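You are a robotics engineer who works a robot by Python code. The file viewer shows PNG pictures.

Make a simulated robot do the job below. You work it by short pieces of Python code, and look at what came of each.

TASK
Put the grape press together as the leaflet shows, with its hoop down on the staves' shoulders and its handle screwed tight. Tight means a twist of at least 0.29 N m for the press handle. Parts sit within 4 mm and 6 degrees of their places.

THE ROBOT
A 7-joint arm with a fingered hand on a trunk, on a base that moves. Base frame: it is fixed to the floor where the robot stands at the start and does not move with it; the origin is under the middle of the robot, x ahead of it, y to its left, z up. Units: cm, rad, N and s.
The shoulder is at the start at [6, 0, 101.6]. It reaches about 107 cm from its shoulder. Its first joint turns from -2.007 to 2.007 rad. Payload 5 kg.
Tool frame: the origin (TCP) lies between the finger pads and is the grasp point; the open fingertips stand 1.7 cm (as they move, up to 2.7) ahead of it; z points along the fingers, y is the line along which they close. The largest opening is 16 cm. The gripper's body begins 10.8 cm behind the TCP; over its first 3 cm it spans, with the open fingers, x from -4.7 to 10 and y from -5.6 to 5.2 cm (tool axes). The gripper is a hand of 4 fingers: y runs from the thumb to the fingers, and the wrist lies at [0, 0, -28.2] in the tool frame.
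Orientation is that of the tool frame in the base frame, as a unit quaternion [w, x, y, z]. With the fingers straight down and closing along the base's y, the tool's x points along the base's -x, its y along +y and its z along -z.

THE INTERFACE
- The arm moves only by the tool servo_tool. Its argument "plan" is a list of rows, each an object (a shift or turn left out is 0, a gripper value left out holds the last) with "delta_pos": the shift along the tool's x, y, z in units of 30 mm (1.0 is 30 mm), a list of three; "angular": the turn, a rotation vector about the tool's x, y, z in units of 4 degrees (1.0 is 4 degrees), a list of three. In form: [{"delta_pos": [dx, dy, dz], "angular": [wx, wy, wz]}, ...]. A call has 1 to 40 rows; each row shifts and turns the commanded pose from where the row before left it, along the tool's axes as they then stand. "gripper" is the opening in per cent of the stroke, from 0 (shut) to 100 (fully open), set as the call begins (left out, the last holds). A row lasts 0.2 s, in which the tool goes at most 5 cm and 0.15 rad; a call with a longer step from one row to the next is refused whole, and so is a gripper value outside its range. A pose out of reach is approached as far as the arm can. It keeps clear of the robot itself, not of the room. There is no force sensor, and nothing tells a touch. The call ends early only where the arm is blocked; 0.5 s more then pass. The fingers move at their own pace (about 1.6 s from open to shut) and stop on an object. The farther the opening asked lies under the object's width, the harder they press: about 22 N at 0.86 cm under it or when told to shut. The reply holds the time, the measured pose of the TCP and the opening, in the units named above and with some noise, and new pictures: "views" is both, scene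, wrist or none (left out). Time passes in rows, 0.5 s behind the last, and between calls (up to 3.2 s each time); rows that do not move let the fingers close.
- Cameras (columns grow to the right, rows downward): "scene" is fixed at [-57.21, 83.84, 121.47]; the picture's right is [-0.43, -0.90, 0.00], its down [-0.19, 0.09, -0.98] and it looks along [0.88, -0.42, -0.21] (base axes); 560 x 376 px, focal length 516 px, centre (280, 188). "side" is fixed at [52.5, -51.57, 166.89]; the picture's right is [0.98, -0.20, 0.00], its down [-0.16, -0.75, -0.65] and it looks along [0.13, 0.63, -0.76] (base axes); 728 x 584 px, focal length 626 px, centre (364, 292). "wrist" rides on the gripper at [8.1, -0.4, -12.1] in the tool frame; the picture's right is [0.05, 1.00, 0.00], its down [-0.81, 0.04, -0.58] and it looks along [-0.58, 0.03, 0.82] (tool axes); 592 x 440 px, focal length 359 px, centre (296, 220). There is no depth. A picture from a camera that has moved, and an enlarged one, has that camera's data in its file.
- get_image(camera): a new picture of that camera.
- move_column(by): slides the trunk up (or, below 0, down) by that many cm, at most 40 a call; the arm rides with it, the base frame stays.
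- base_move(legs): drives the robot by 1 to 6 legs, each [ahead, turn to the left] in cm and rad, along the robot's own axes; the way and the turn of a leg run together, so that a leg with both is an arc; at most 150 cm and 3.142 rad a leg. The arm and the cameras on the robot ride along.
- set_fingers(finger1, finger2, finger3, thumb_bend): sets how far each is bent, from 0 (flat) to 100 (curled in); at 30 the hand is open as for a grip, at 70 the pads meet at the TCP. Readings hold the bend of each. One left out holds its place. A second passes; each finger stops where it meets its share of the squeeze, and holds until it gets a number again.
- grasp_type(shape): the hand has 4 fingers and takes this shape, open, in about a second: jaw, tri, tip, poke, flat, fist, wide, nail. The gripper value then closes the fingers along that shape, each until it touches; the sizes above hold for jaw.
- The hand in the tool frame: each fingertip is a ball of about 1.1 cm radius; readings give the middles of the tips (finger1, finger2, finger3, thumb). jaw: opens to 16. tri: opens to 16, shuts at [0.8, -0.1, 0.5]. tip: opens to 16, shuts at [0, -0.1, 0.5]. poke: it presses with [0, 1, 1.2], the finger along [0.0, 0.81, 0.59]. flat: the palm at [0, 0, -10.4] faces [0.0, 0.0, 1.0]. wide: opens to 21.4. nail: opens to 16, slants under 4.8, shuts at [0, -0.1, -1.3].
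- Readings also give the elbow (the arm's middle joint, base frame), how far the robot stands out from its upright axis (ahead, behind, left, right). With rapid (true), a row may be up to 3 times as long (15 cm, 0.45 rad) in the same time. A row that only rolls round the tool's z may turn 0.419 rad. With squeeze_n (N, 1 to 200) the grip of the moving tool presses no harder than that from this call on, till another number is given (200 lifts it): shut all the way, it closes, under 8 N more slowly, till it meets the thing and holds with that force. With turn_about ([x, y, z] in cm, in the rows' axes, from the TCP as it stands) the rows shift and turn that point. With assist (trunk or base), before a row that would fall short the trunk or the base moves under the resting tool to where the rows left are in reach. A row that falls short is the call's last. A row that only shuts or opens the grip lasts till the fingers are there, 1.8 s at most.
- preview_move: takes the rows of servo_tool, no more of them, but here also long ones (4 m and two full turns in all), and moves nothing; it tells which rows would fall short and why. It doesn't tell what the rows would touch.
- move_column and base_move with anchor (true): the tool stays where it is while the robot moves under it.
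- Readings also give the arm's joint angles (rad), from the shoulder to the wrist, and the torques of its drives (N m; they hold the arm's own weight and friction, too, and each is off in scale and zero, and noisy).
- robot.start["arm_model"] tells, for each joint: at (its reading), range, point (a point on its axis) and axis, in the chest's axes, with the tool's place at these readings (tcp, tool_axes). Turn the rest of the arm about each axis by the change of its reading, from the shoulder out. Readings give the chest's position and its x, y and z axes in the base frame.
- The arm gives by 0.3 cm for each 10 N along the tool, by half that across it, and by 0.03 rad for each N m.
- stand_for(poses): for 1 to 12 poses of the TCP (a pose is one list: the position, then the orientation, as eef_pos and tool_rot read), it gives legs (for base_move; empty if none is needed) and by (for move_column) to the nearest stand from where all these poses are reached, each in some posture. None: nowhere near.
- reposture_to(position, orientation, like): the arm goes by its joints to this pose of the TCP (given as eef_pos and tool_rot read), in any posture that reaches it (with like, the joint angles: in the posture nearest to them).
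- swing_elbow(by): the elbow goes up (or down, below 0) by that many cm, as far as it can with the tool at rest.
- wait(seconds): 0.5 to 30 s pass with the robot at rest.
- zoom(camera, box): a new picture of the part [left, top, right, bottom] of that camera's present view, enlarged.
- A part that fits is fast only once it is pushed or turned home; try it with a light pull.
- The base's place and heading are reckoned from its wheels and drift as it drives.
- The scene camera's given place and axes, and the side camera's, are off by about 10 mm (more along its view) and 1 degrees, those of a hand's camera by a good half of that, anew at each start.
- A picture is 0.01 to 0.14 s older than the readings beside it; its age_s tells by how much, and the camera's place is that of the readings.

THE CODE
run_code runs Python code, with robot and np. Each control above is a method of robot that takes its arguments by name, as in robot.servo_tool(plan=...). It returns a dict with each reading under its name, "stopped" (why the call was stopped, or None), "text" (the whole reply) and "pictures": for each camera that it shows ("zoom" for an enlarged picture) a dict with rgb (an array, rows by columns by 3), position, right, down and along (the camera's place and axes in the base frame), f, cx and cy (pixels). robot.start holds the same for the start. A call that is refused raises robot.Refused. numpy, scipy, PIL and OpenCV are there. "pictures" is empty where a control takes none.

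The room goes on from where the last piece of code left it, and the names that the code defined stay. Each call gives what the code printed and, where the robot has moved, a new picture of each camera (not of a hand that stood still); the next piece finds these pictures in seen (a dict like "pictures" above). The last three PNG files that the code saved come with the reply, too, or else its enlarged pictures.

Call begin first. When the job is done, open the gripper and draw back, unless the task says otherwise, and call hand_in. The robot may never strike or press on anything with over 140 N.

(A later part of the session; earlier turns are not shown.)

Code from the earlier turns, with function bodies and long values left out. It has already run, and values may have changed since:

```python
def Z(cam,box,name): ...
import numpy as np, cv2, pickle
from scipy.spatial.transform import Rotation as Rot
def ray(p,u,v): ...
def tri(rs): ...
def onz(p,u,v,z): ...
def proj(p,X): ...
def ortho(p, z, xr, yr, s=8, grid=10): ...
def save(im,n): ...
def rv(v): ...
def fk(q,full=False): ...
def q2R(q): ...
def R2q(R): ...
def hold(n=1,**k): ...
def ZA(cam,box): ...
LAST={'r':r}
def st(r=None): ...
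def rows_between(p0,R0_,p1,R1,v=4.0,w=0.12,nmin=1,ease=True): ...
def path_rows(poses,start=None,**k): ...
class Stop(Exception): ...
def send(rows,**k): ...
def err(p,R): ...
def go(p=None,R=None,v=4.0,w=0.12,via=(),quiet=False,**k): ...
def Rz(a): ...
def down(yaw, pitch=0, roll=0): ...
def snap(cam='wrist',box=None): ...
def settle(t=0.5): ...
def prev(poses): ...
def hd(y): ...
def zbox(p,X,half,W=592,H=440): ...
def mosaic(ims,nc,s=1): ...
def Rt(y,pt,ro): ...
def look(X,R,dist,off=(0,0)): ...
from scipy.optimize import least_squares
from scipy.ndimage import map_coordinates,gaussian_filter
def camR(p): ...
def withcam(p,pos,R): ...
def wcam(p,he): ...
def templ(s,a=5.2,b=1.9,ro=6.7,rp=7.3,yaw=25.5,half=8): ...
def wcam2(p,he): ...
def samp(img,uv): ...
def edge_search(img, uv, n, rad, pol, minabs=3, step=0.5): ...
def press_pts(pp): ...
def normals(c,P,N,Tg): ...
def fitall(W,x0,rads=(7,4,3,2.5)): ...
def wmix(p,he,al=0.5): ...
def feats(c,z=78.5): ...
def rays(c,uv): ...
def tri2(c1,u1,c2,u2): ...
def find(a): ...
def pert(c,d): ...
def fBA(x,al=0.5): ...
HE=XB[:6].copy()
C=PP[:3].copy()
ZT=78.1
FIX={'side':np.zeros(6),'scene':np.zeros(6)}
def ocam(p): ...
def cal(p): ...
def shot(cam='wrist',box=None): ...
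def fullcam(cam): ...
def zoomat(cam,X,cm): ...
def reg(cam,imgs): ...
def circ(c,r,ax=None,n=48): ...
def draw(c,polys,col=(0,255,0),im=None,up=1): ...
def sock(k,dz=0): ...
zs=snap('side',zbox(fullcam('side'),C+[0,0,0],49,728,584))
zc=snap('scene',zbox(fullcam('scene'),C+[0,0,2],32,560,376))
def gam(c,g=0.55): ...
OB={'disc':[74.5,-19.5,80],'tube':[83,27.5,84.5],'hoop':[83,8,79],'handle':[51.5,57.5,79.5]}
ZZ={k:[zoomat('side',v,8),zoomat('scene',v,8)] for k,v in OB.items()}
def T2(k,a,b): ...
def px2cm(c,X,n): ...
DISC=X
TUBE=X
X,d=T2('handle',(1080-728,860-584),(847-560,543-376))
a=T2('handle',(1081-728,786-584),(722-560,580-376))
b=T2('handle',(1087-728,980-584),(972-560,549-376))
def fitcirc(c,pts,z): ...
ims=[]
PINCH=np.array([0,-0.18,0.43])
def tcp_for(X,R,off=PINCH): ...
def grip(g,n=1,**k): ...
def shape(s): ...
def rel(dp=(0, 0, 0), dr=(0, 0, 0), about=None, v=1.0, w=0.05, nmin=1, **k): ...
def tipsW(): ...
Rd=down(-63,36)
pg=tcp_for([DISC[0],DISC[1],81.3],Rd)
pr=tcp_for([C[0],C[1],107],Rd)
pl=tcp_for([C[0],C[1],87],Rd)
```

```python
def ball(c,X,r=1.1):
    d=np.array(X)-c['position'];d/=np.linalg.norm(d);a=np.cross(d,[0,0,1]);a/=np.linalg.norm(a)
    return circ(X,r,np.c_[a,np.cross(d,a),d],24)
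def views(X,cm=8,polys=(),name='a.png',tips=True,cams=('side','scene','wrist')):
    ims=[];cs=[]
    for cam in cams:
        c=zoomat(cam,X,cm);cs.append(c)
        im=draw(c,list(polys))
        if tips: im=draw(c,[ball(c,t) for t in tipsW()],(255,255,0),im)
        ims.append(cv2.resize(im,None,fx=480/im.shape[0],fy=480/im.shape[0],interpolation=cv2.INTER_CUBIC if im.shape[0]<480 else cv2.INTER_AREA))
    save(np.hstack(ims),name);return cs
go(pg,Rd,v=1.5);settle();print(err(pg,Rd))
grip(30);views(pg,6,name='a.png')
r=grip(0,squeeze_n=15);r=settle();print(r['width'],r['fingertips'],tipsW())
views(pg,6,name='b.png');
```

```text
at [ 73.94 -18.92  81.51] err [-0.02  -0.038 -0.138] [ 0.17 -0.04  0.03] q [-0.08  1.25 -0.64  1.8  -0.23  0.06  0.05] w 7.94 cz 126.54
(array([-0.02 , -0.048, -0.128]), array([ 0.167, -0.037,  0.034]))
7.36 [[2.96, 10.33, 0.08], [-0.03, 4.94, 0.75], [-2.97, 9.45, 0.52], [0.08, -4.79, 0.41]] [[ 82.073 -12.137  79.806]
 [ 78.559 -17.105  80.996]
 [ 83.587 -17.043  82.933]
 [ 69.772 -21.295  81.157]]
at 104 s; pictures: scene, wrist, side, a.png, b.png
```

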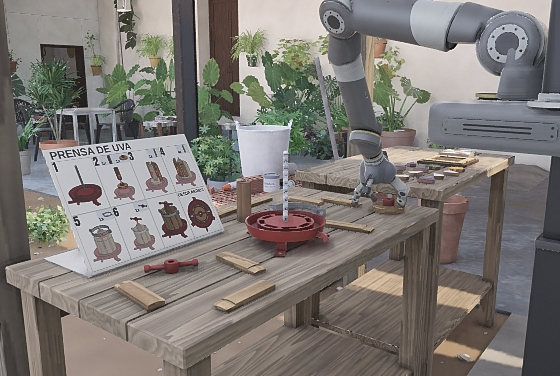

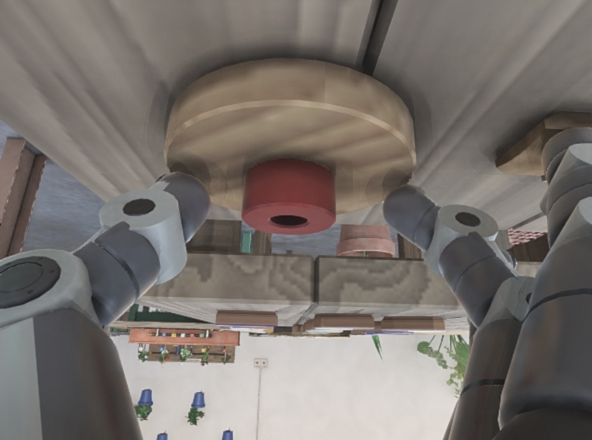

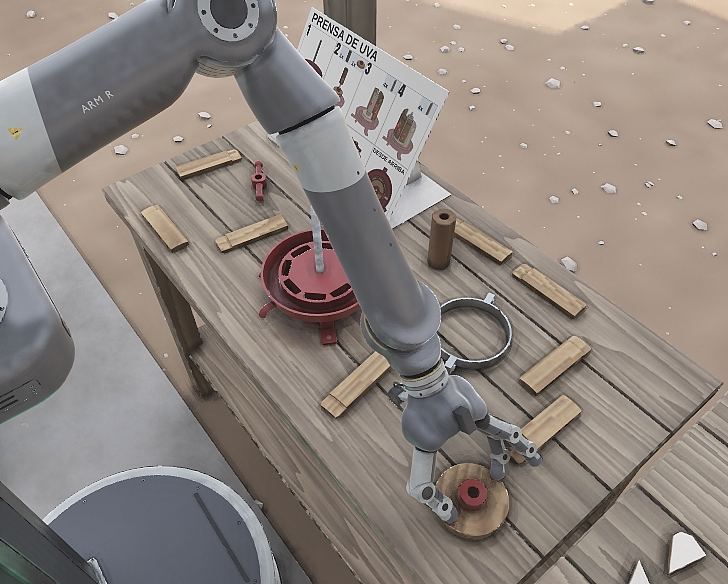

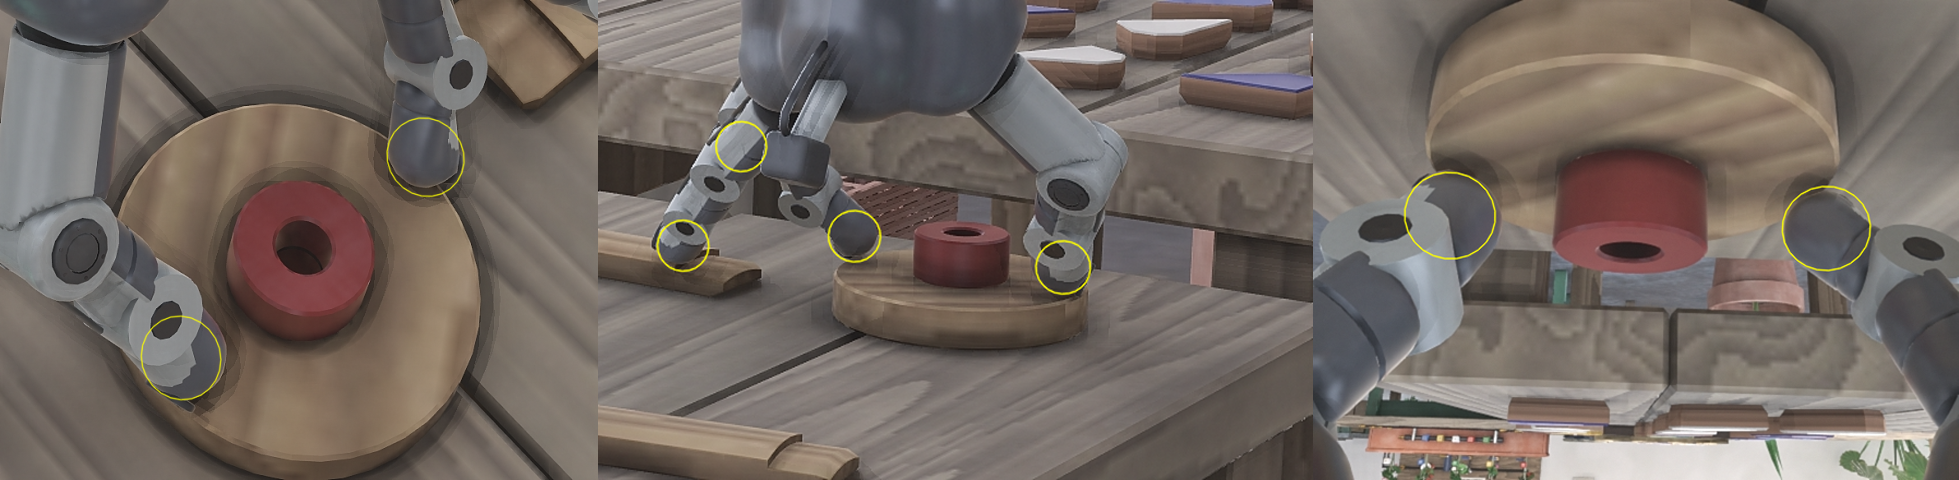

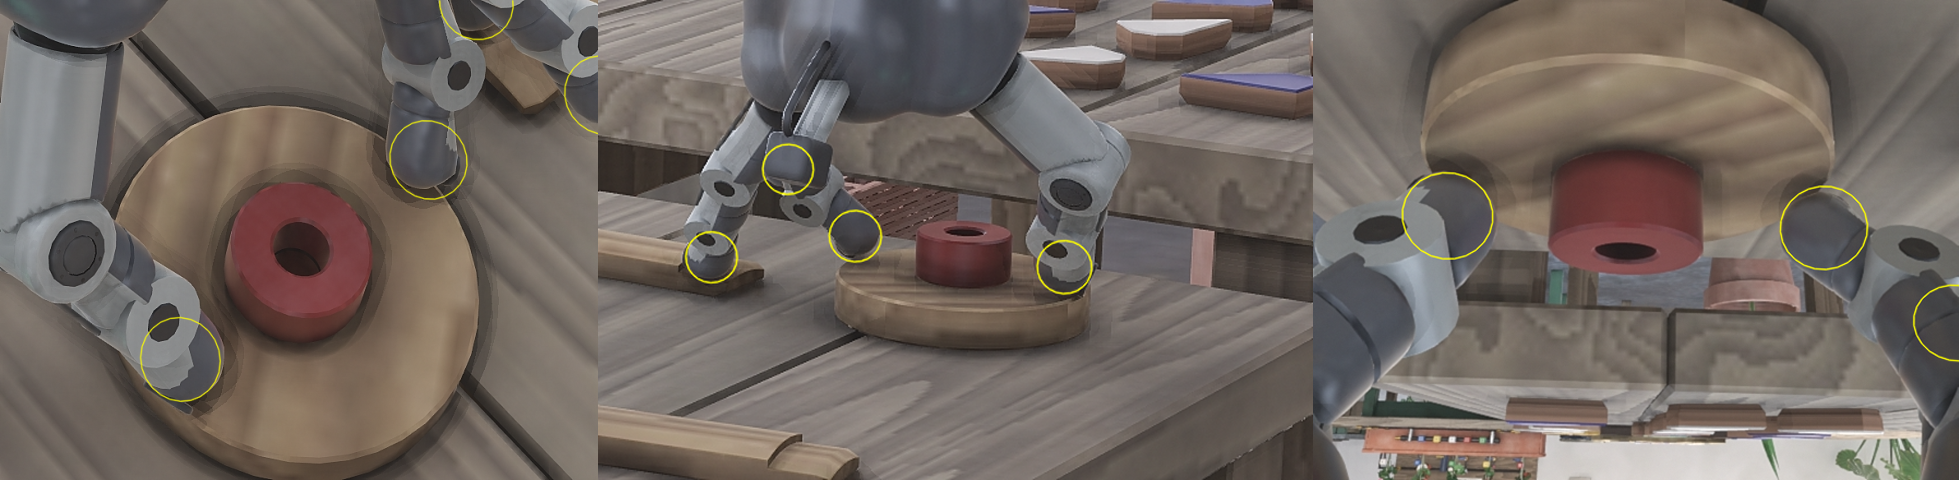

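```python
r=rel([0,0,5],gripper=55);print(r['width'],r['bend'],r['fingertips'])
r=settle(1);print(r['width'],r['bend'],r['fingertips'])
for g in (35,20,0):
    r=grip(g);print(g,r['t'],r['width'],r['bend'],r['fingertips'])
for i in range(3):
    r=settle(0.5);print(r['t'],r['width'],r['bend'],r['fingertips'])
```

```text
8.83 [1.0, 48.0, 1.0, 48.0] [[3.09, 12.43, -1.54], [-0.03, 5.49, 0.78], [-3.04, 12.47, -1.46], [-0.05, -5.72, 0.43]]
8.83 [1.0, 48.0, 1.0, 48.0] [[3.09, 12.43, -1.54], [-0.03, 5.49, 0.78], [-3.04, 12.47, -1.46], [-0.05, -5.72, 0.43]]
35 108.3 5.57 [5.0, 57.0, 2.0, 56.0] [[3.0, 12.01, -1.04], [0.03, 3.63, 0.58], [-2.95, 12.29, -1.26], [0.05, -4.03, 0.45]]
20 109.6 3.27 [2.0, 63.0, 1.0, 61.0] [[3.03, 12.37, -1.56], [0.0, 2.51, 0.6], [-3.04, 12.42, -1.37], [0.0, -2.86, 0.32]]
0 111.3 0.0 [2.0, 71.0, 3.0, 70.0] [[3.03, 12.37, -1.56], [0.01, 0.79, 0.63], [-3.01, 12.24, -1.21], [-0.02, -1.2, 0.39]]
111.8 0.0 [12.0, 71.0, 14.0, 70.0] [[3.07, 11.15, -0.52], [-0.05, 0.67, 0.56], [-3.03, 10.96, -0.33], [0.0, -1.09, 0.36]]
112.3 0.0 [22.0, 71.0, 23.0, 70.0] [[2.98, 9.99, 0.18], [-0.05, 0.67, 0.56], [-2.99, 10.0, 0.24], [0.0, -1.09, 0.36]]
112.9 0.0 [27.0, 71.0, 26.0, 70.0] [[3.02, 9.42, 0.5], [-0.05, 0.67, 0.56], [-2.98, 9.54, 0.54], [0.0, -1.09, 0.36]]
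at 113 s; pictures: scene, wrist, side
```

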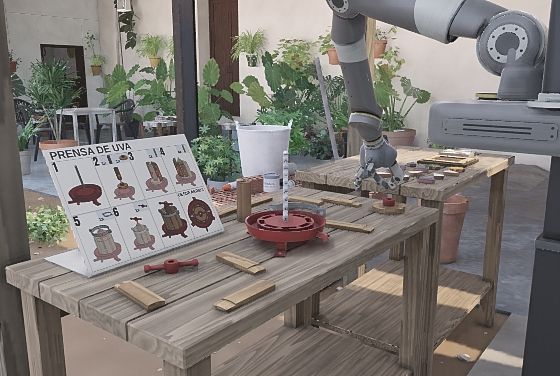

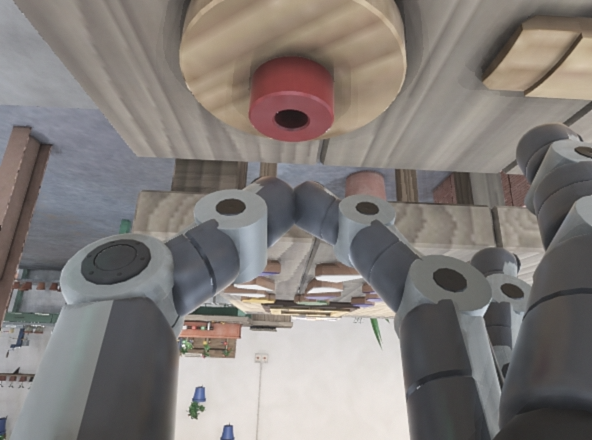

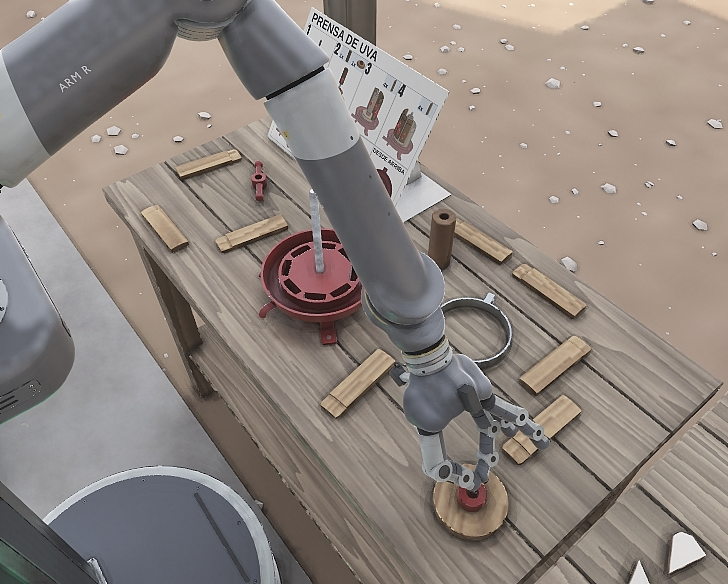

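```python
def goto(p,R,tol=0.06,atol=0.25,n=2,**k):
    r=go(p,R,quiet=True,**k)
    for i in range(n):
        settle();e=err(p,R)
        if np.abs(e[0]).max()<tol and np.abs(e[1]).max()<atol: break
        r=go(p,R,quiet=True,v=1)
    e=err(p,R);r=LAST['r'];print('at',np.array(r['eef_pos']),'err',e[0],e[1].round(2),'q',np.round(r['joint angles'],2),'w',r['width'],'cz',r['chest position'][2])
grip(38)
Rd=down(-110,36);pg=tcp_for([DISC[0],DISC[1],81.45],Rd)
go(pg+[0,0,4],Rd);goto(pg+[0,0,1],Rd);goto(pg,Rd,v=0.7)
print(tipsW())
r=grip(20,squeeze_n=18);r=settle(1.5);print(r['width'],r['bend'],r['fingertips'],tipsW())
views(pg,6,name='b.png');
```

```text
at [ 74.2  -18.83  85.83] err [0.03  0.183 0.032] [-0.06 -0.41 -0.25] q [ 0.03  1.3  -0.66  1.35 -0.18  1.02  0.12] w 5.94 cz 126.54
at [ 73.98 -19.01  82.7 ] err [-0.19   0.003 -0.098] [0.08 0.22 0.15] q [ 0.05  1.36 -0.64  1.31 -0.17  1.    0.13] w 5.94 cz 126.54
at [ 74.17 -18.85  81.82] err [0.    0.163 0.022] [-0.    0.2   0.33] q [ 0.05  1.38 -0.64  1.3  -0.16  1.    0.14] w 5.94 cz 126.54
[[ 87.164 -19.957  81.206]
 [ 77.864 -20.632  81.244]
 [ 85.365 -24.401  84.821]
 [ 70.076 -17.673  81.412]]
3.52 [25.0, 62.0, 27.0, 61.0] [[3.03, 9.61, 0.43], [0.0, 2.78, 0.61], [-2.99, 9.5, 0.42], [0.02, -3.04, 0.42]] [[ 83.945 -19.969  79.7  ]
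 [ 76.656 -20.082  81.35 ]
 [ 82.213 -24.517  83.246]
 [ 71.219 -18.004  81.505]]
at 124 s; pictures: scene, wrist, side, b.png
```

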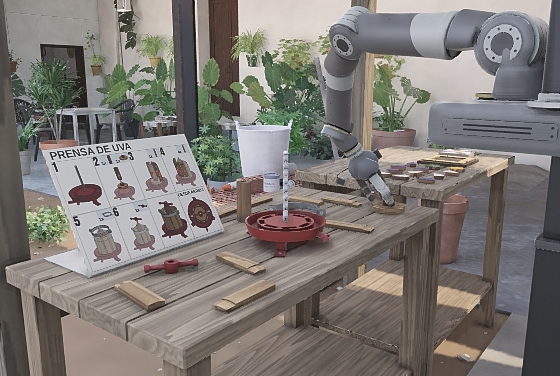

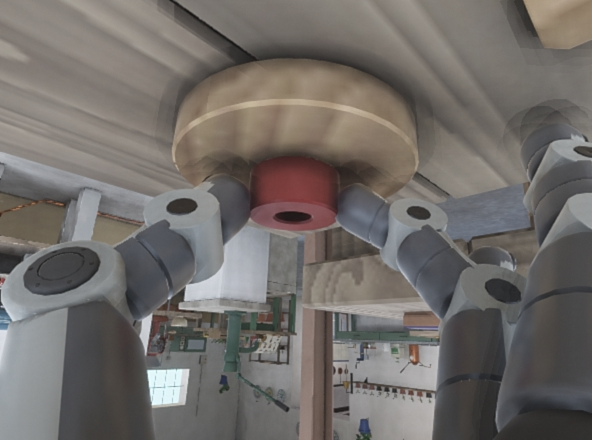

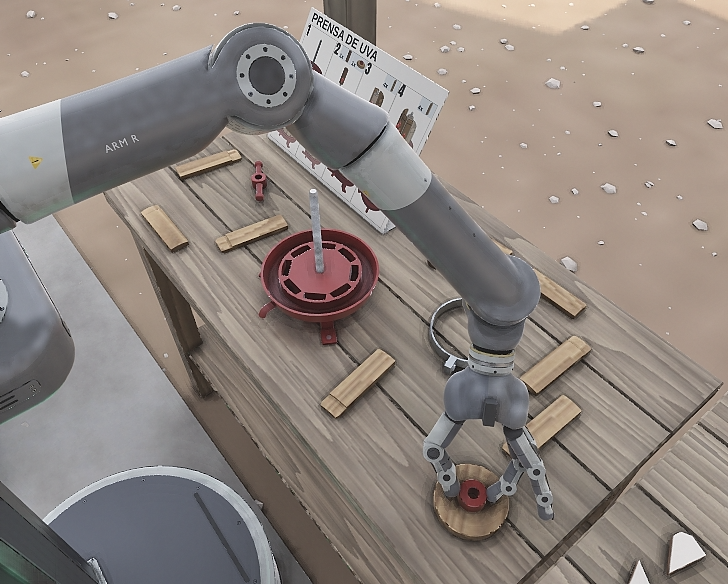

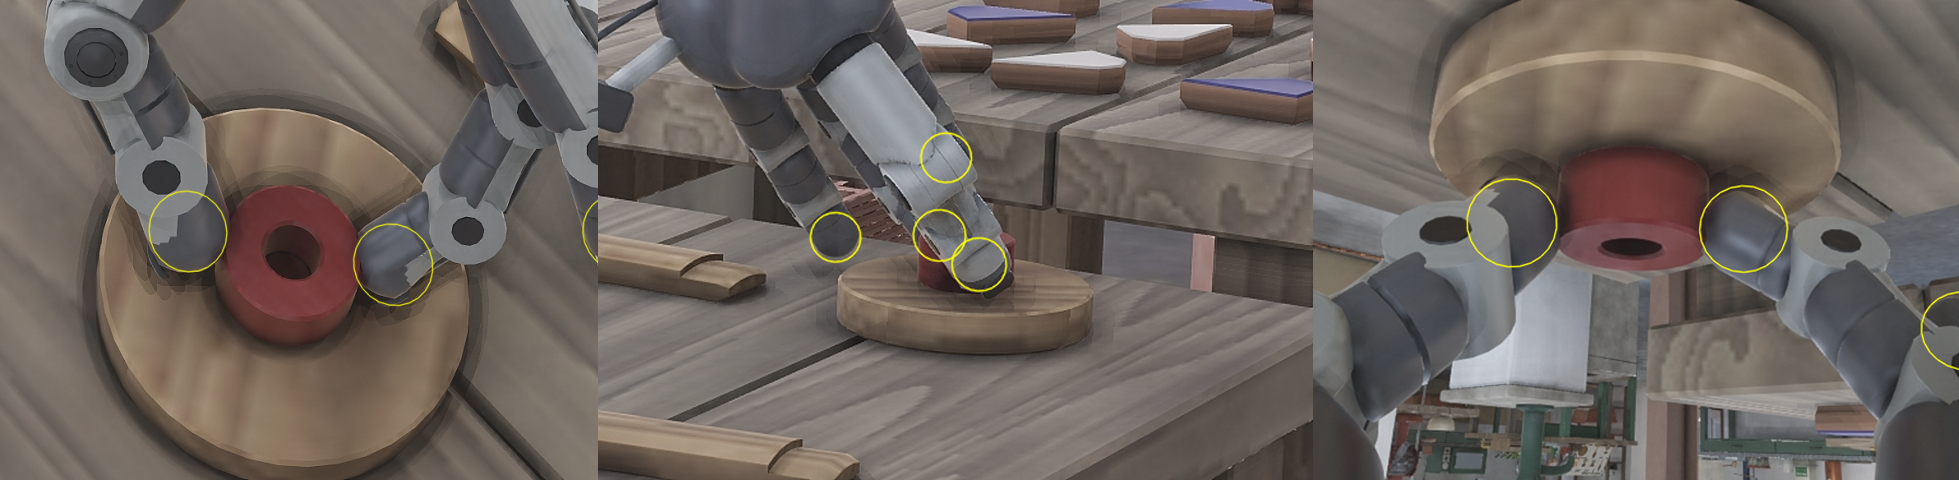

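```python
p,R=st();DISC_T=R.T@(np.array([DISC[0],DISC[1],ZT])-p);DISC_R=R.T.copy()
r=rel([0,0,3],v=1);print(r['width'])
Rd2=down(-70,36)
def tcp_obj(X,R,T): return np.array(X,float)-R@T
pr=tcp_obj([C[0],C[1],104.0],Rd2,DISC_T)
go(pr+[0,0,2],Rd2,via=[([70,-10,108],down(-95,36))],v=3);go(pr,Rd2,v=1);r=settle(1);print(r['width'],r['fingertips'])
def disc_polys(X,R): return [circ(X+R[:,2]*z,r_,R) for z,r_ in ((0.1,5.25),(1.7,5.25),(1.8,2.0),(3.7,2.0),(3.8,0.87))]
p,R=st();Xd=p+R@DISC_T
cs=views(Xd,7,disc_polys(Xd,R@DISC_R)+[circ(np.r_[C[:2],102.15],0.5)])
```

```text
3.51
at [ 59.35  25.28 109.59] err [-0.103 -0.026 -0.16 ] [-0.43  0.19  0.04] q [-0.9   0.73 -0.65  1.68 -0.55  1.34  0.13] w 3.51 cz 126.54
at [ 59.47  25.31 107.74] err [ 0.017  0.004 -0.01 ] [ 0.42 -0.24  0.13] q [-0.91  0.76 -0.66  1.69 -0.51  1.28  0.16] w 3.51 cz 126.59
3.51 [[3.03, 9.61, 0.43], [0.0, 2.78, 0.61], [-2.99, 9.5, 0.42], [0.02, -3.04, 0.42]]
at 133 s; pictures: scene, wrist, side, a.png
```

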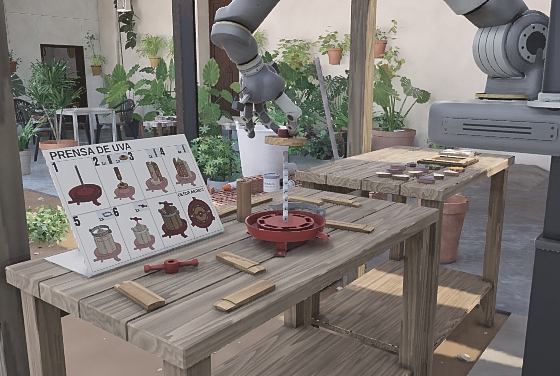

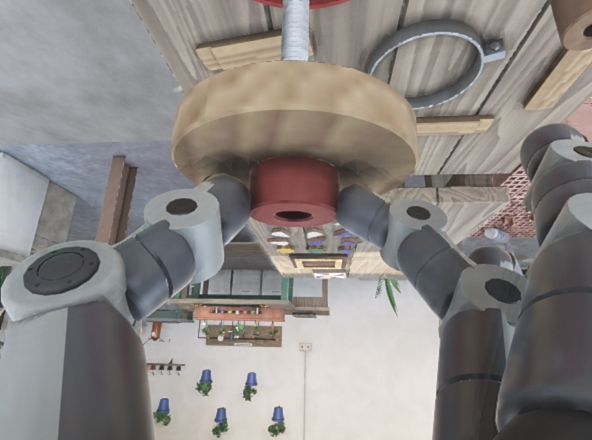

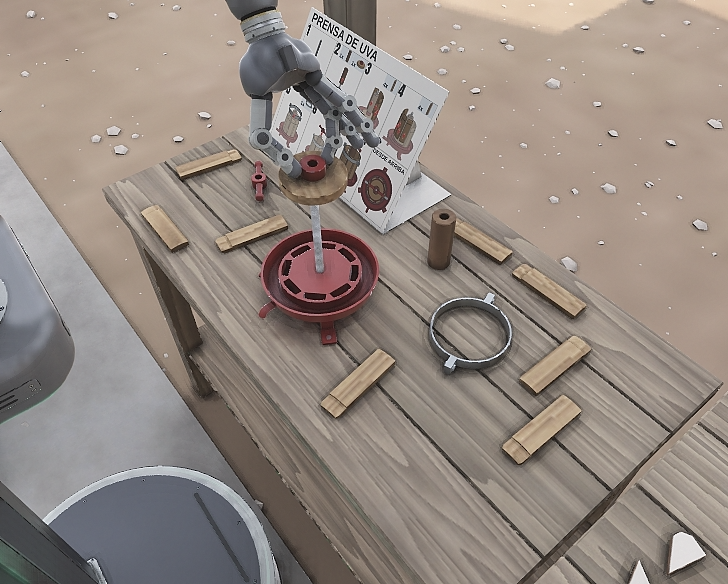

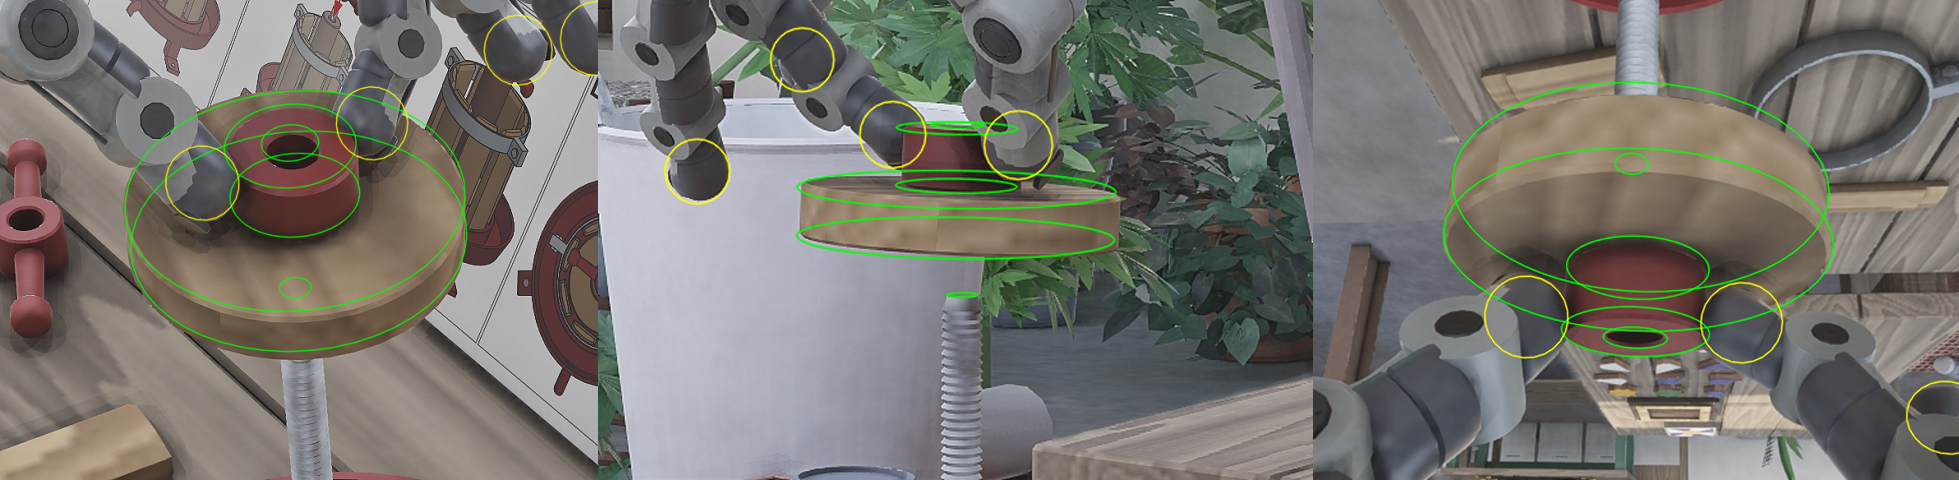

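```python
class Rev:
    def __init__(s,circles,cyls,solids): s.circles=circles;s.cyls=cyls;s.solids=solids
    def inside(s,P):
        r=np.hypot(P[...,0],P[...,1]);z=P[...,2];m=np.zeros(r.shape,bool)
        for ri,ro,z0,z1 in s.solids: m|=(r>ri+0.03)&(r<ro-0.03)&(z>z0+0.03)&(z<z1-0.03)
        return m
    def pts(s,o):
        P=[];T=[]
        for z,r in s.circles:
            n=int(max(16,r*14));a=np.arange(n)*2*np.pi/n
            P.append(np.c_[r*np.cos(a),r*np.sin(a),0*a+z]);T.append(np.c_[-np.sin(a),np.cos(a),0*a])
        for r,z0,z1 in s.cyls:
            a0=np.arctan2(o[1],o[0]);da=np.arccos(min(1,r/np.hypot(o[0],o[1])));zz=np.linspace(z0,z1,max(6,int((z1-z0)*4)))
            for sg in(-1,1): P.append(np.c_[0*zz+r*np.cos(a0+sg*da),0*zz+r*np.sin(a0+sg*da),zz]);T.append(np.tile([0,0,1.],(len(zz),1)))
        return np.vstack(P),np.vstack(T)
    def polys(s,X,R): return [circ(X+R[:,2]*z,r_,R) for z,r_ in s.circles]
def hand_spheres():
    p,R=st();ft=np.array(LAST['r']['fingertips']);S=[]
    for i,t in enumerate(ft):
        sg=-1 if i==3 else 1;ay=t[1]*sg
        kn=np.array([t[0],sg*3.8,-10.8])
        mid=(t+kn)/2+np.array([0,sg*np.interp(ay,[0,9,12.5],[2.4,1.2,0.3]),0]);dj=(t*0.5+mid*0.5)+np.array([0,sg*0.2,0.3])
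        for a,b,r0,r1 in((t,dj,1.15,1.5),(dj,mid,1.5,1.7),(mid,kn,1.7,1.7)):
            for f_ in np.linspace(0,1,5): S.append(np.r_[p+R@(a+(b-a)*f_),r0+(r1-r0)*f_])
    return np.array(S+[np.r_[p+R@[0,0,-14.5],5.5],np.r_[p+R@[0,0,-22],4.5],np.r_[p+R@[0,0,-29],6]])
def occl(o,P,S):
    d=P-o;Ln=np.linalg.norm(d,axis=1);d=d/Ln[:,None];w=S[:,:3]-o;t=np.clip(d@w.T,0,Ln[:,None])
    return (((w**2).sum(1)[None]-2*t*(d@w.T)+t*t)<S[:,3]**2).any(1)
def fitobj(M,X,R,cs,rads=(12,7,4,3),free=(1,1,1,1,1,0),extra=None,hand=True,prior=None,verbose=True):
    X=np.array(X,float);R=R.copy();free=np.array(free,bool);S=hand_spheres() if hand else np.zeros((0,4))
    imgs=[gaussian_filter(c['rgb'].astype(float),(0.8,0.8,0)) for c in cs]
    for rad in rads:
        obs=[]
        for c,img in zip(cs,imgs):
            o=R.T@(c['position']-X);P,T=M.pts(o);d=o-P;d/=np.linalg.norm(d,axis=1)[:,None]
            vis=~M.inside(P[:,None,:]+d[:,None,:]*np.r_[np.arange(0.1,3,0.08),np.arange(3,15,0.2)][None,:,None]).any(1)
            PW=X+P@R.T
            if len(S): vis&=~occl(c['position'],PW,S[np.linalg.norm(S[:,:3]-c['position'],axis=1)>S[:,3]+1])
            if extra is not None: vis&=~extra(c['position'],PW)
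            P,T,PW=P[vis],T[vis],PW[vis]
            if len(P)<3: obs.append((np.zeros((0,3)),np.zeros((0,2)),np.zeros((0,2))));continue
            uv,n=normals(c,PW,None,T@R.T);m,ok,g=edge_search(img,uv,n,rad,0,3);obs.append((P[ok],m[ok],n[ok]))
        def unpack(x):
            d=np.zeros(6);d[free]=x;return X+R@d[:3],R@rv(d[3:])
        def f(x):
            X1,R1=unpack(x);return np.r_[np.concatenate([((proj(c,X1+P@R1.T)-m)*n).sum(1) for c,(P,m,n) in zip(cs,obs)]),x*np.array([.5,.5,.5,5,5,5])[free]]
        s=least_squares(f,np.zeros(free.sum()),loss='cauchy',f_scale=max(0.8,rad/5),x_scale=np.array([1,1,1,.1,.1,.1])[free]);X,R=unpack(s.x)
    k=np.cumsum([0]+[len(o[0]) for o in obs]);q=[(b-a,round(float(np.median(abs(s.fun[a:b]))),2) if b>a else None) for a,b in zip(k[:-1],k[1:])]
    if verbose: print('fit',X,'z-axis',R[:,2],[(int(a),b) for a,b in q])
    fitobj.obs=obs;fitobj.q=q
    return X,R
def show(cs,polys,name='a.png',h=480,obs=None):
    ims=[]
    for i,c in enumerate(cs):
        up=h/c['rgb'].shape[0];im=draw(c,polys,up=up)
        if obs is not None:
            for m in obs[i][1]: cv2.circle(im,tuple(np.round((m*up-0.5)*16).astype(int)),20,(255,0,255),-1,cv2.LINE_AA,4)
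        ims.append(im[:h])
    save(np.hstack(ims),name)
MD=Rev([(0.08,5.25),(1.75,5.22),(3.77,1.97),(3.75,0.8)],[(5.27,0.2,1.6),(2.0,2.0,3.6)],[(0.8,5.25,0,1.8),(0.8,2,1.7,3.8)])
Xf,Rf=fitobj(MD,Xd,R@DISC_R,cs);print(Xf-Xd,Xf-C)
show(cs,MD.polys(Xf,Rf),obs=fitobj.obs)
```

```text
fit [ 59.711  24.878 103.895] z-axis [ 0.023 -0.07   0.997] [(125, 0.69), (88, 0.74), (104, 0.81)]
[-0.071 -0.109 -0.052] [ 0.197  0.019 20.17 ]
at 133 s; pictures: a.png
```

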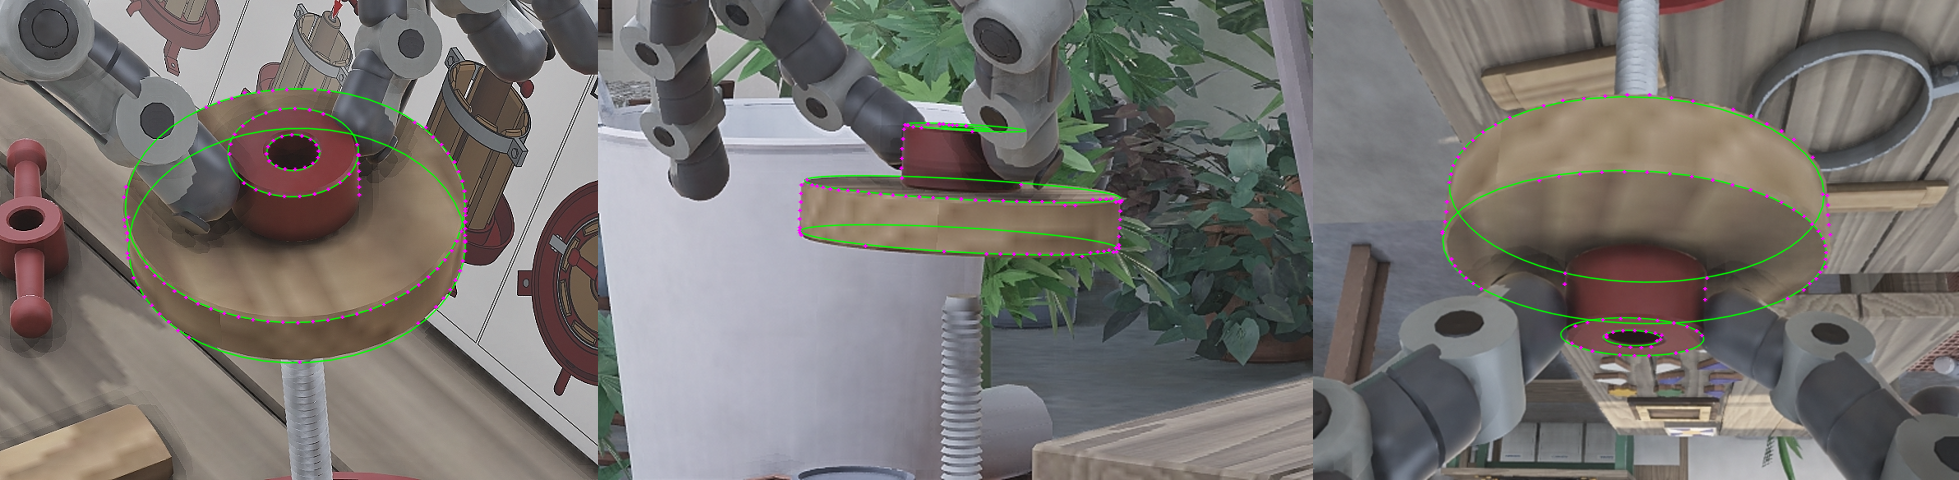

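```python
def align_rot(z,to=(0,0,1)):
    a=np.cross(z,to);return np.degrees(a/max(np.linalg.norm(a),1e-9)*np.arccos(np.clip(np.dot(z,to),-1,1)))
def measure(M,X,R,cm=7,cams=('side','scene','wrist'),at=None,**k):
    cs=[zoomat(c,X+R[:,2]*1.5 if at is None else at,cm) for c in cams];X,R=fitobj(M,X,R,cs,**k);return X,R,cs
def carry(X,R,fn):
    p0,R0_=st();fn();p1,R1=st();return p1+R1@R0_.T@(X-p0),R1@R0_.T@R
ROD=np.array([C[0],C[1],102.15])
for it in range(2):
    tgt=np.r_[C[:2],103.0]
    Xp,Rp=carry(Xf,Rf,lambda:(rel(tgt-Xf,align_rot(Rf[:,2]),about=Xf),settle()))
    Xf,Rf,cs=measure(MD,Xp,Rp,rads=(6,4,3));print('pred',Xp-tgt,Rp[:,2],'meas',Xf-tgt)
show(cs,MD.polys(Xf,Rf)+[circ(ROD,0.5)])
Mr=Rev([(0,10.15),(0,9.85)],[],[])
print(fitobj(Mr,C+[0,0,0.3],np.eye(3),[cal(zs),cal(zc)],rads=(15,8,4),free=(0,0,1,0,0,0),hand=False))
```

```text
fit [ 59.491  24.969 103.024] z-axis [ 0.006 -0.015  1.   ] [(128, 0.66), (82, 0.76), (114, 0.93)]
pred [-0.229 -0.005  0.065] [0.002 0.005 1.   ] meas [-0.023  0.11   0.024]
fit [ 59.499  24.891 102.949] z-axis [ 0.002 -0.009  1.   ] [(133, 0.76), (85, 0.6), (115, 0.9)]
pred [ 0.061  0.151 -0.057] [ 0.002 -0.005  1.   ] meas [-0.015  0.032 -0.051]
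fit [59.514 24.859 83.951] z-axis [0. 0. 1.] [(172, 0.47), (219, 0.45)]
(array([59.514, 24.859, 83.951]), array([[1., 0., 0.],
       [0., 1., 0.],
       [0., 0., 1.]]))
at 135 s; pictures: scene, wrist, side, a.png
```

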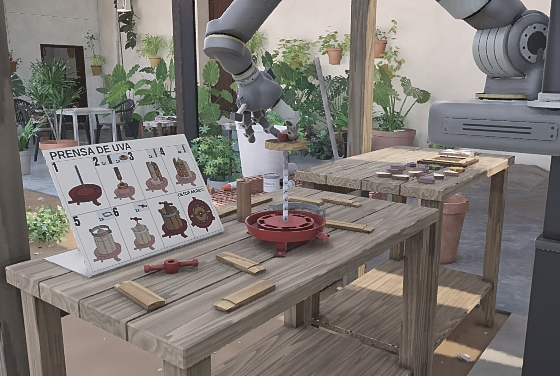

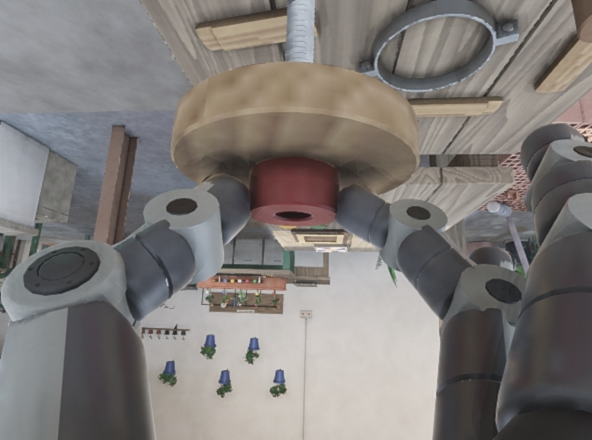

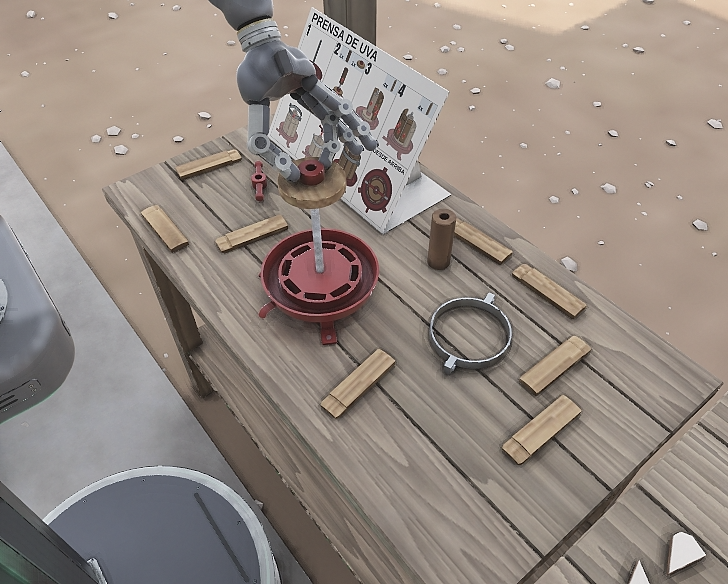

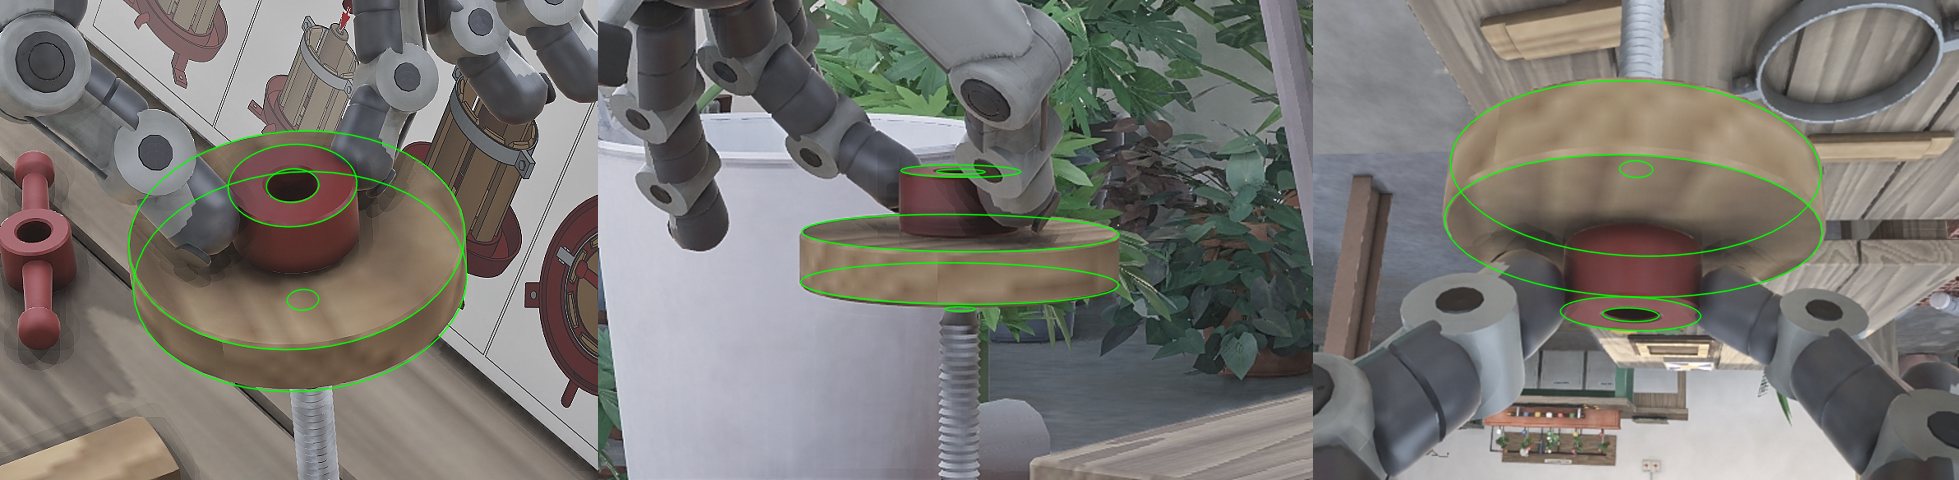

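```python
CMD={'p':st()[0],'R':st()[1],'n':1};LOG=[]
def meas():
    r=LAST['r'];return np.array(r['eef_pos'],float),q2R(r['tool_rot'])
def st(r=None):
    if r is not None: LAST['r']=r
    return CMD['p'].copy(),CMD['R'].copy()
def fuse(k=None):
    pm,Rm=meas();dp=pm-CMD['p'];dr=Rot.from_matrix(Rm@CMD['R'].T).as_rotvec();LOG.append(np.r_[dp,np.degrees(dr)])
    if k is None:
        CMD['n']=min(CMD['n']+1,8);k=1/CMD['n']
    CMD['p']=CMD['p']+k*dp;CMD['R']=rv(k*dr)@CMD['R']
def send(rows,contact=False,**k):
    for i in range(0,len(rows),40):
        r=robot.servo_tool(plan=rows[i:i+40],**k);LAST['r']=r
        if r['stopped']:
            print('STOPPED',r['stopped']);CMD['p'],CMD['R']=meas();CMD['n']=1;raise Stop(r['stopped'])
        for w in rows[i:i+40]:
            CMD['p']=CMD['p']+CMD['R']@np.array(w.get('delta_pos',[0,0,0]))*3;CMD['R']=CMD['R']@rv(np.radians(np.array(w.get('angular',[0,0,0]))*4))
    moved=any(np.any(w.get('delta_pos',0)) or np.any(w.get('angular',0)) for w in rows)
    if moved and not contact:
        pm,Rm=meas()
        if np.linalg.norm(pm-CMD['p'])>0.6 or Rot.from_matrix(Rm@CMD['R'].T).magnitude()>0.025:
            print('  large gap',pm-CMD['p'],np.degrees(Rot.from_matrix(Rm@CMD['R'].T).as_rotvec()))
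        else: fuse()
    return r
def err(p,R):
    pm,Rm=meas();return pm-p,np.degrees(Rot.from_matrix(Rm@R.T).as_rotvec())
def gap(): 
    e=err(*st());return np.r_[e[0],e[1]].round(2)
def snap(cam='wrist',box=None):
    r=robot.get_image(camera=cam) if box is None else robot.zoom(camera=cam,box=[float(b) for b in box])
    p=dict(list(r['pictures'].values())[0]);p['cam']=cam
    p['tp'],p['tR']=st();p['mp'],p['mR']=meas();p['q']=LAST['r']['joint angles']
    return p
def cal(p):
    return wmix(p,HE,0.3) if p['cam']=='wrist' else pert(ocam(p),FIX[p['cam']])
def tq(): return np.array(LAST['r']['joint torques'])
print(tq())
Xp,Rp=carry(Xf,Rf,lambda:rel([0,0,-2.0],v=0.25,contact=True));print(gap(),tq(),LAST['r']['width'])
Xf,Rf,cs=measure(MD,Xp,Rp,rads=(8,4,3));print(Xf-Xp)
if abs(Xf[2]-Xp[2])<0.2:
    Xp,Rp=carry(Xf,Rf,lambda:rel([0,0,-6.0],v=0.5,contact=True));print(gap(),tq(),LAST['r']['width'])
    Xf,Rf,cs=measure(MD,Xp,Rp,rads=(8,4,3));print(Xf-Xp)
show(cs,MD.polys(Xf,Rf))
```

```text
[  1.02 -28.14  -5.21  -5.69  -0.99   0.42   0.22]
[-0.02 -0.14  0.02  0.    0.    0.  ] [  0.42 -28.5   -5.45  -5.36  -0.88   0.33   0.3 ] 3.54
fit [ 59.497  24.948 100.959] z-axis [ 0.002 -0.01   1.   ] [(132, 0.53), (104, 1.36), (125, 0.91)]
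[-0.002  0.057  0.01 ]
[ 0.02 -0.04 -0.1   0.    0.    0.  ] [ -0.16 -30.65  -4.83  -4.88  -0.81   0.59   0.25] 3.54
fit [59.525 24.905 94.914] z-axis [ 0.008 -0.019  1.   ] [(135, 0.84), (98, 0.69), (100, 0.94)]
[ 0.027 -0.043 -0.045]
at 141 s; pictures: scene, wrist, side, a.png
```

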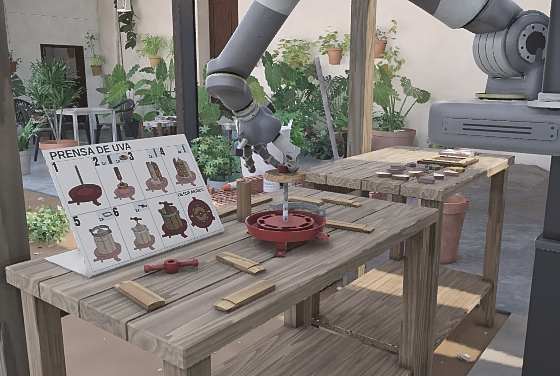

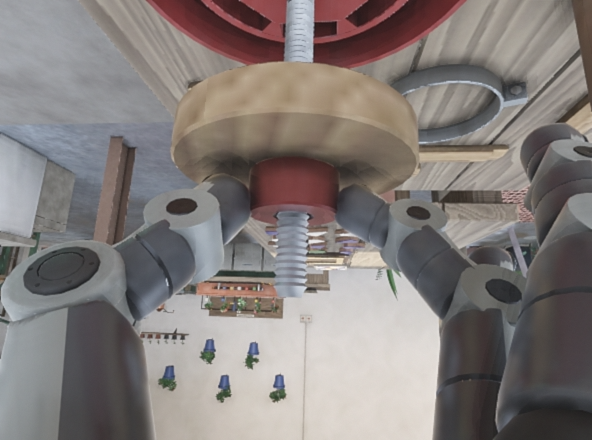

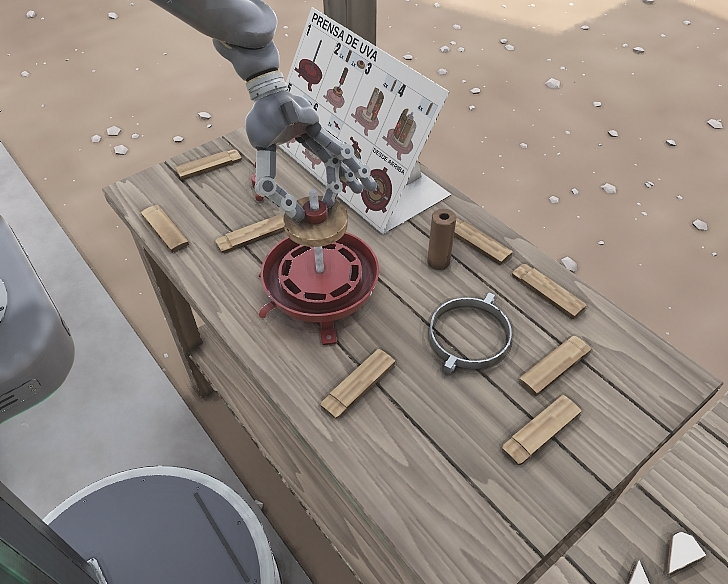

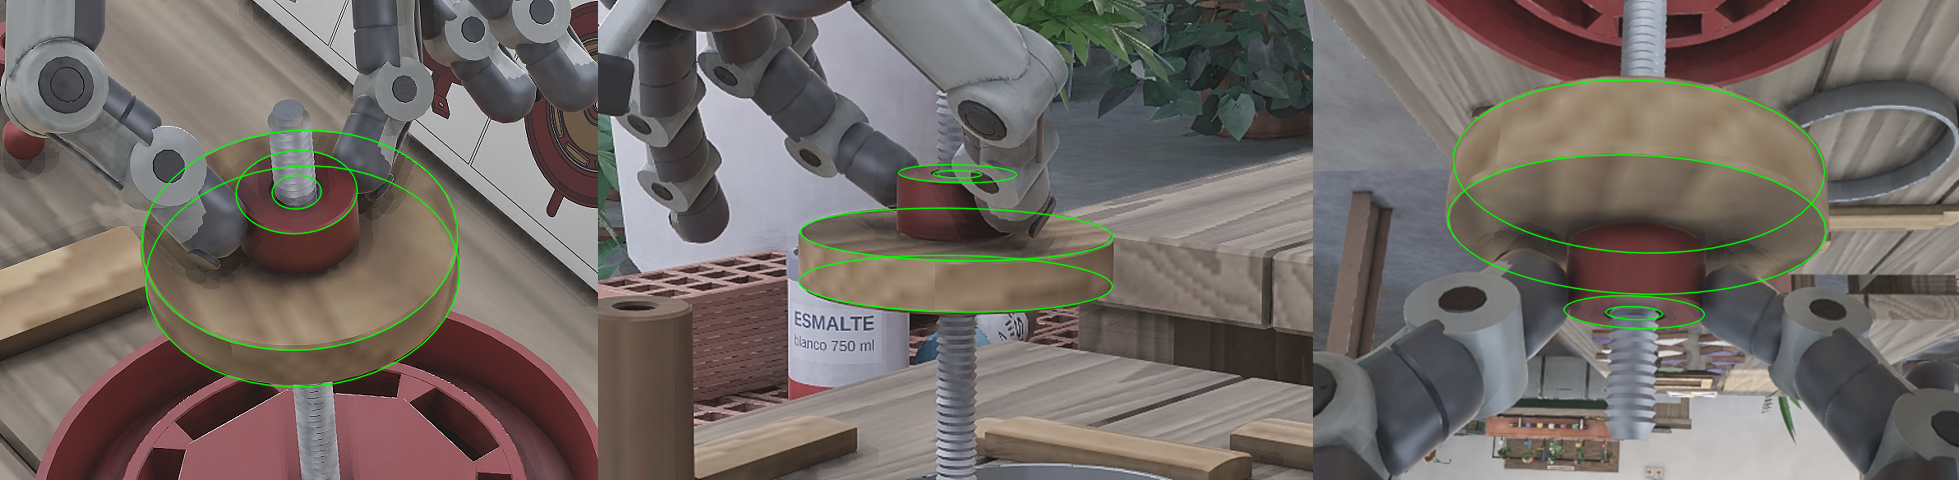

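```python
Xp,Rp=carry(Xf,Rf,lambda:rel([0,0,85.0-Xf[2]],v=0.6,contact=True));print(gap(),tq(),LAST['r']['width'])
Xf,Rf,cs=measure(MD,Xp,Rp,rads=(8,4,3));print(Xf-Xp)
if abs(Xf[2]-Xp[2])<0.25:
    Xp,Rp=carry(Xf,Rf,lambda:rel([0,0,83.7-Xf[2]],v=0.25,contact=True));print(gap(),tq(),LAST['r']['width'])
    Xf,Rf,cs=measure(MD,Xp,Rp,rads=(8,4,3));print(Xf-Xp)
show(cs,MD.polys(Xf,Rf));print(tipsW())
```

```text
[ 0.12 -0.13  0.09  0.    0.    0.  ] [  0.25 -31.78  -5.77  -3.26  -0.69   0.73   0.26] 3.54
fit [59.539 24.936 85.052] z-axis [ 0.011 -0.022  1.   ] [(141, 0.78), (115, 1.35), (102, 0.93)]
[0.014 0.031 0.052]
[ 0.05 -0.12  0.12  0.    0.    0.  ] [  0.19 -31.91  -5.48  -3.3   -0.63   0.74   0.23] 3.54
fit [59.553 24.963 83.704] z-axis [ 0.008 -0.02   1.   ] [(140, 0.81), (80, 1.05), (111, 0.68)]
[0.014 0.027 0.004]
[[67.613 30.923 85.173]
 [61.905 26.337 87.087]
 [69.065 26.6   89.105]
 [56.502 24.458 87.13 ]]
at 146 s; pictures: scene, wrist, side, a.png
```

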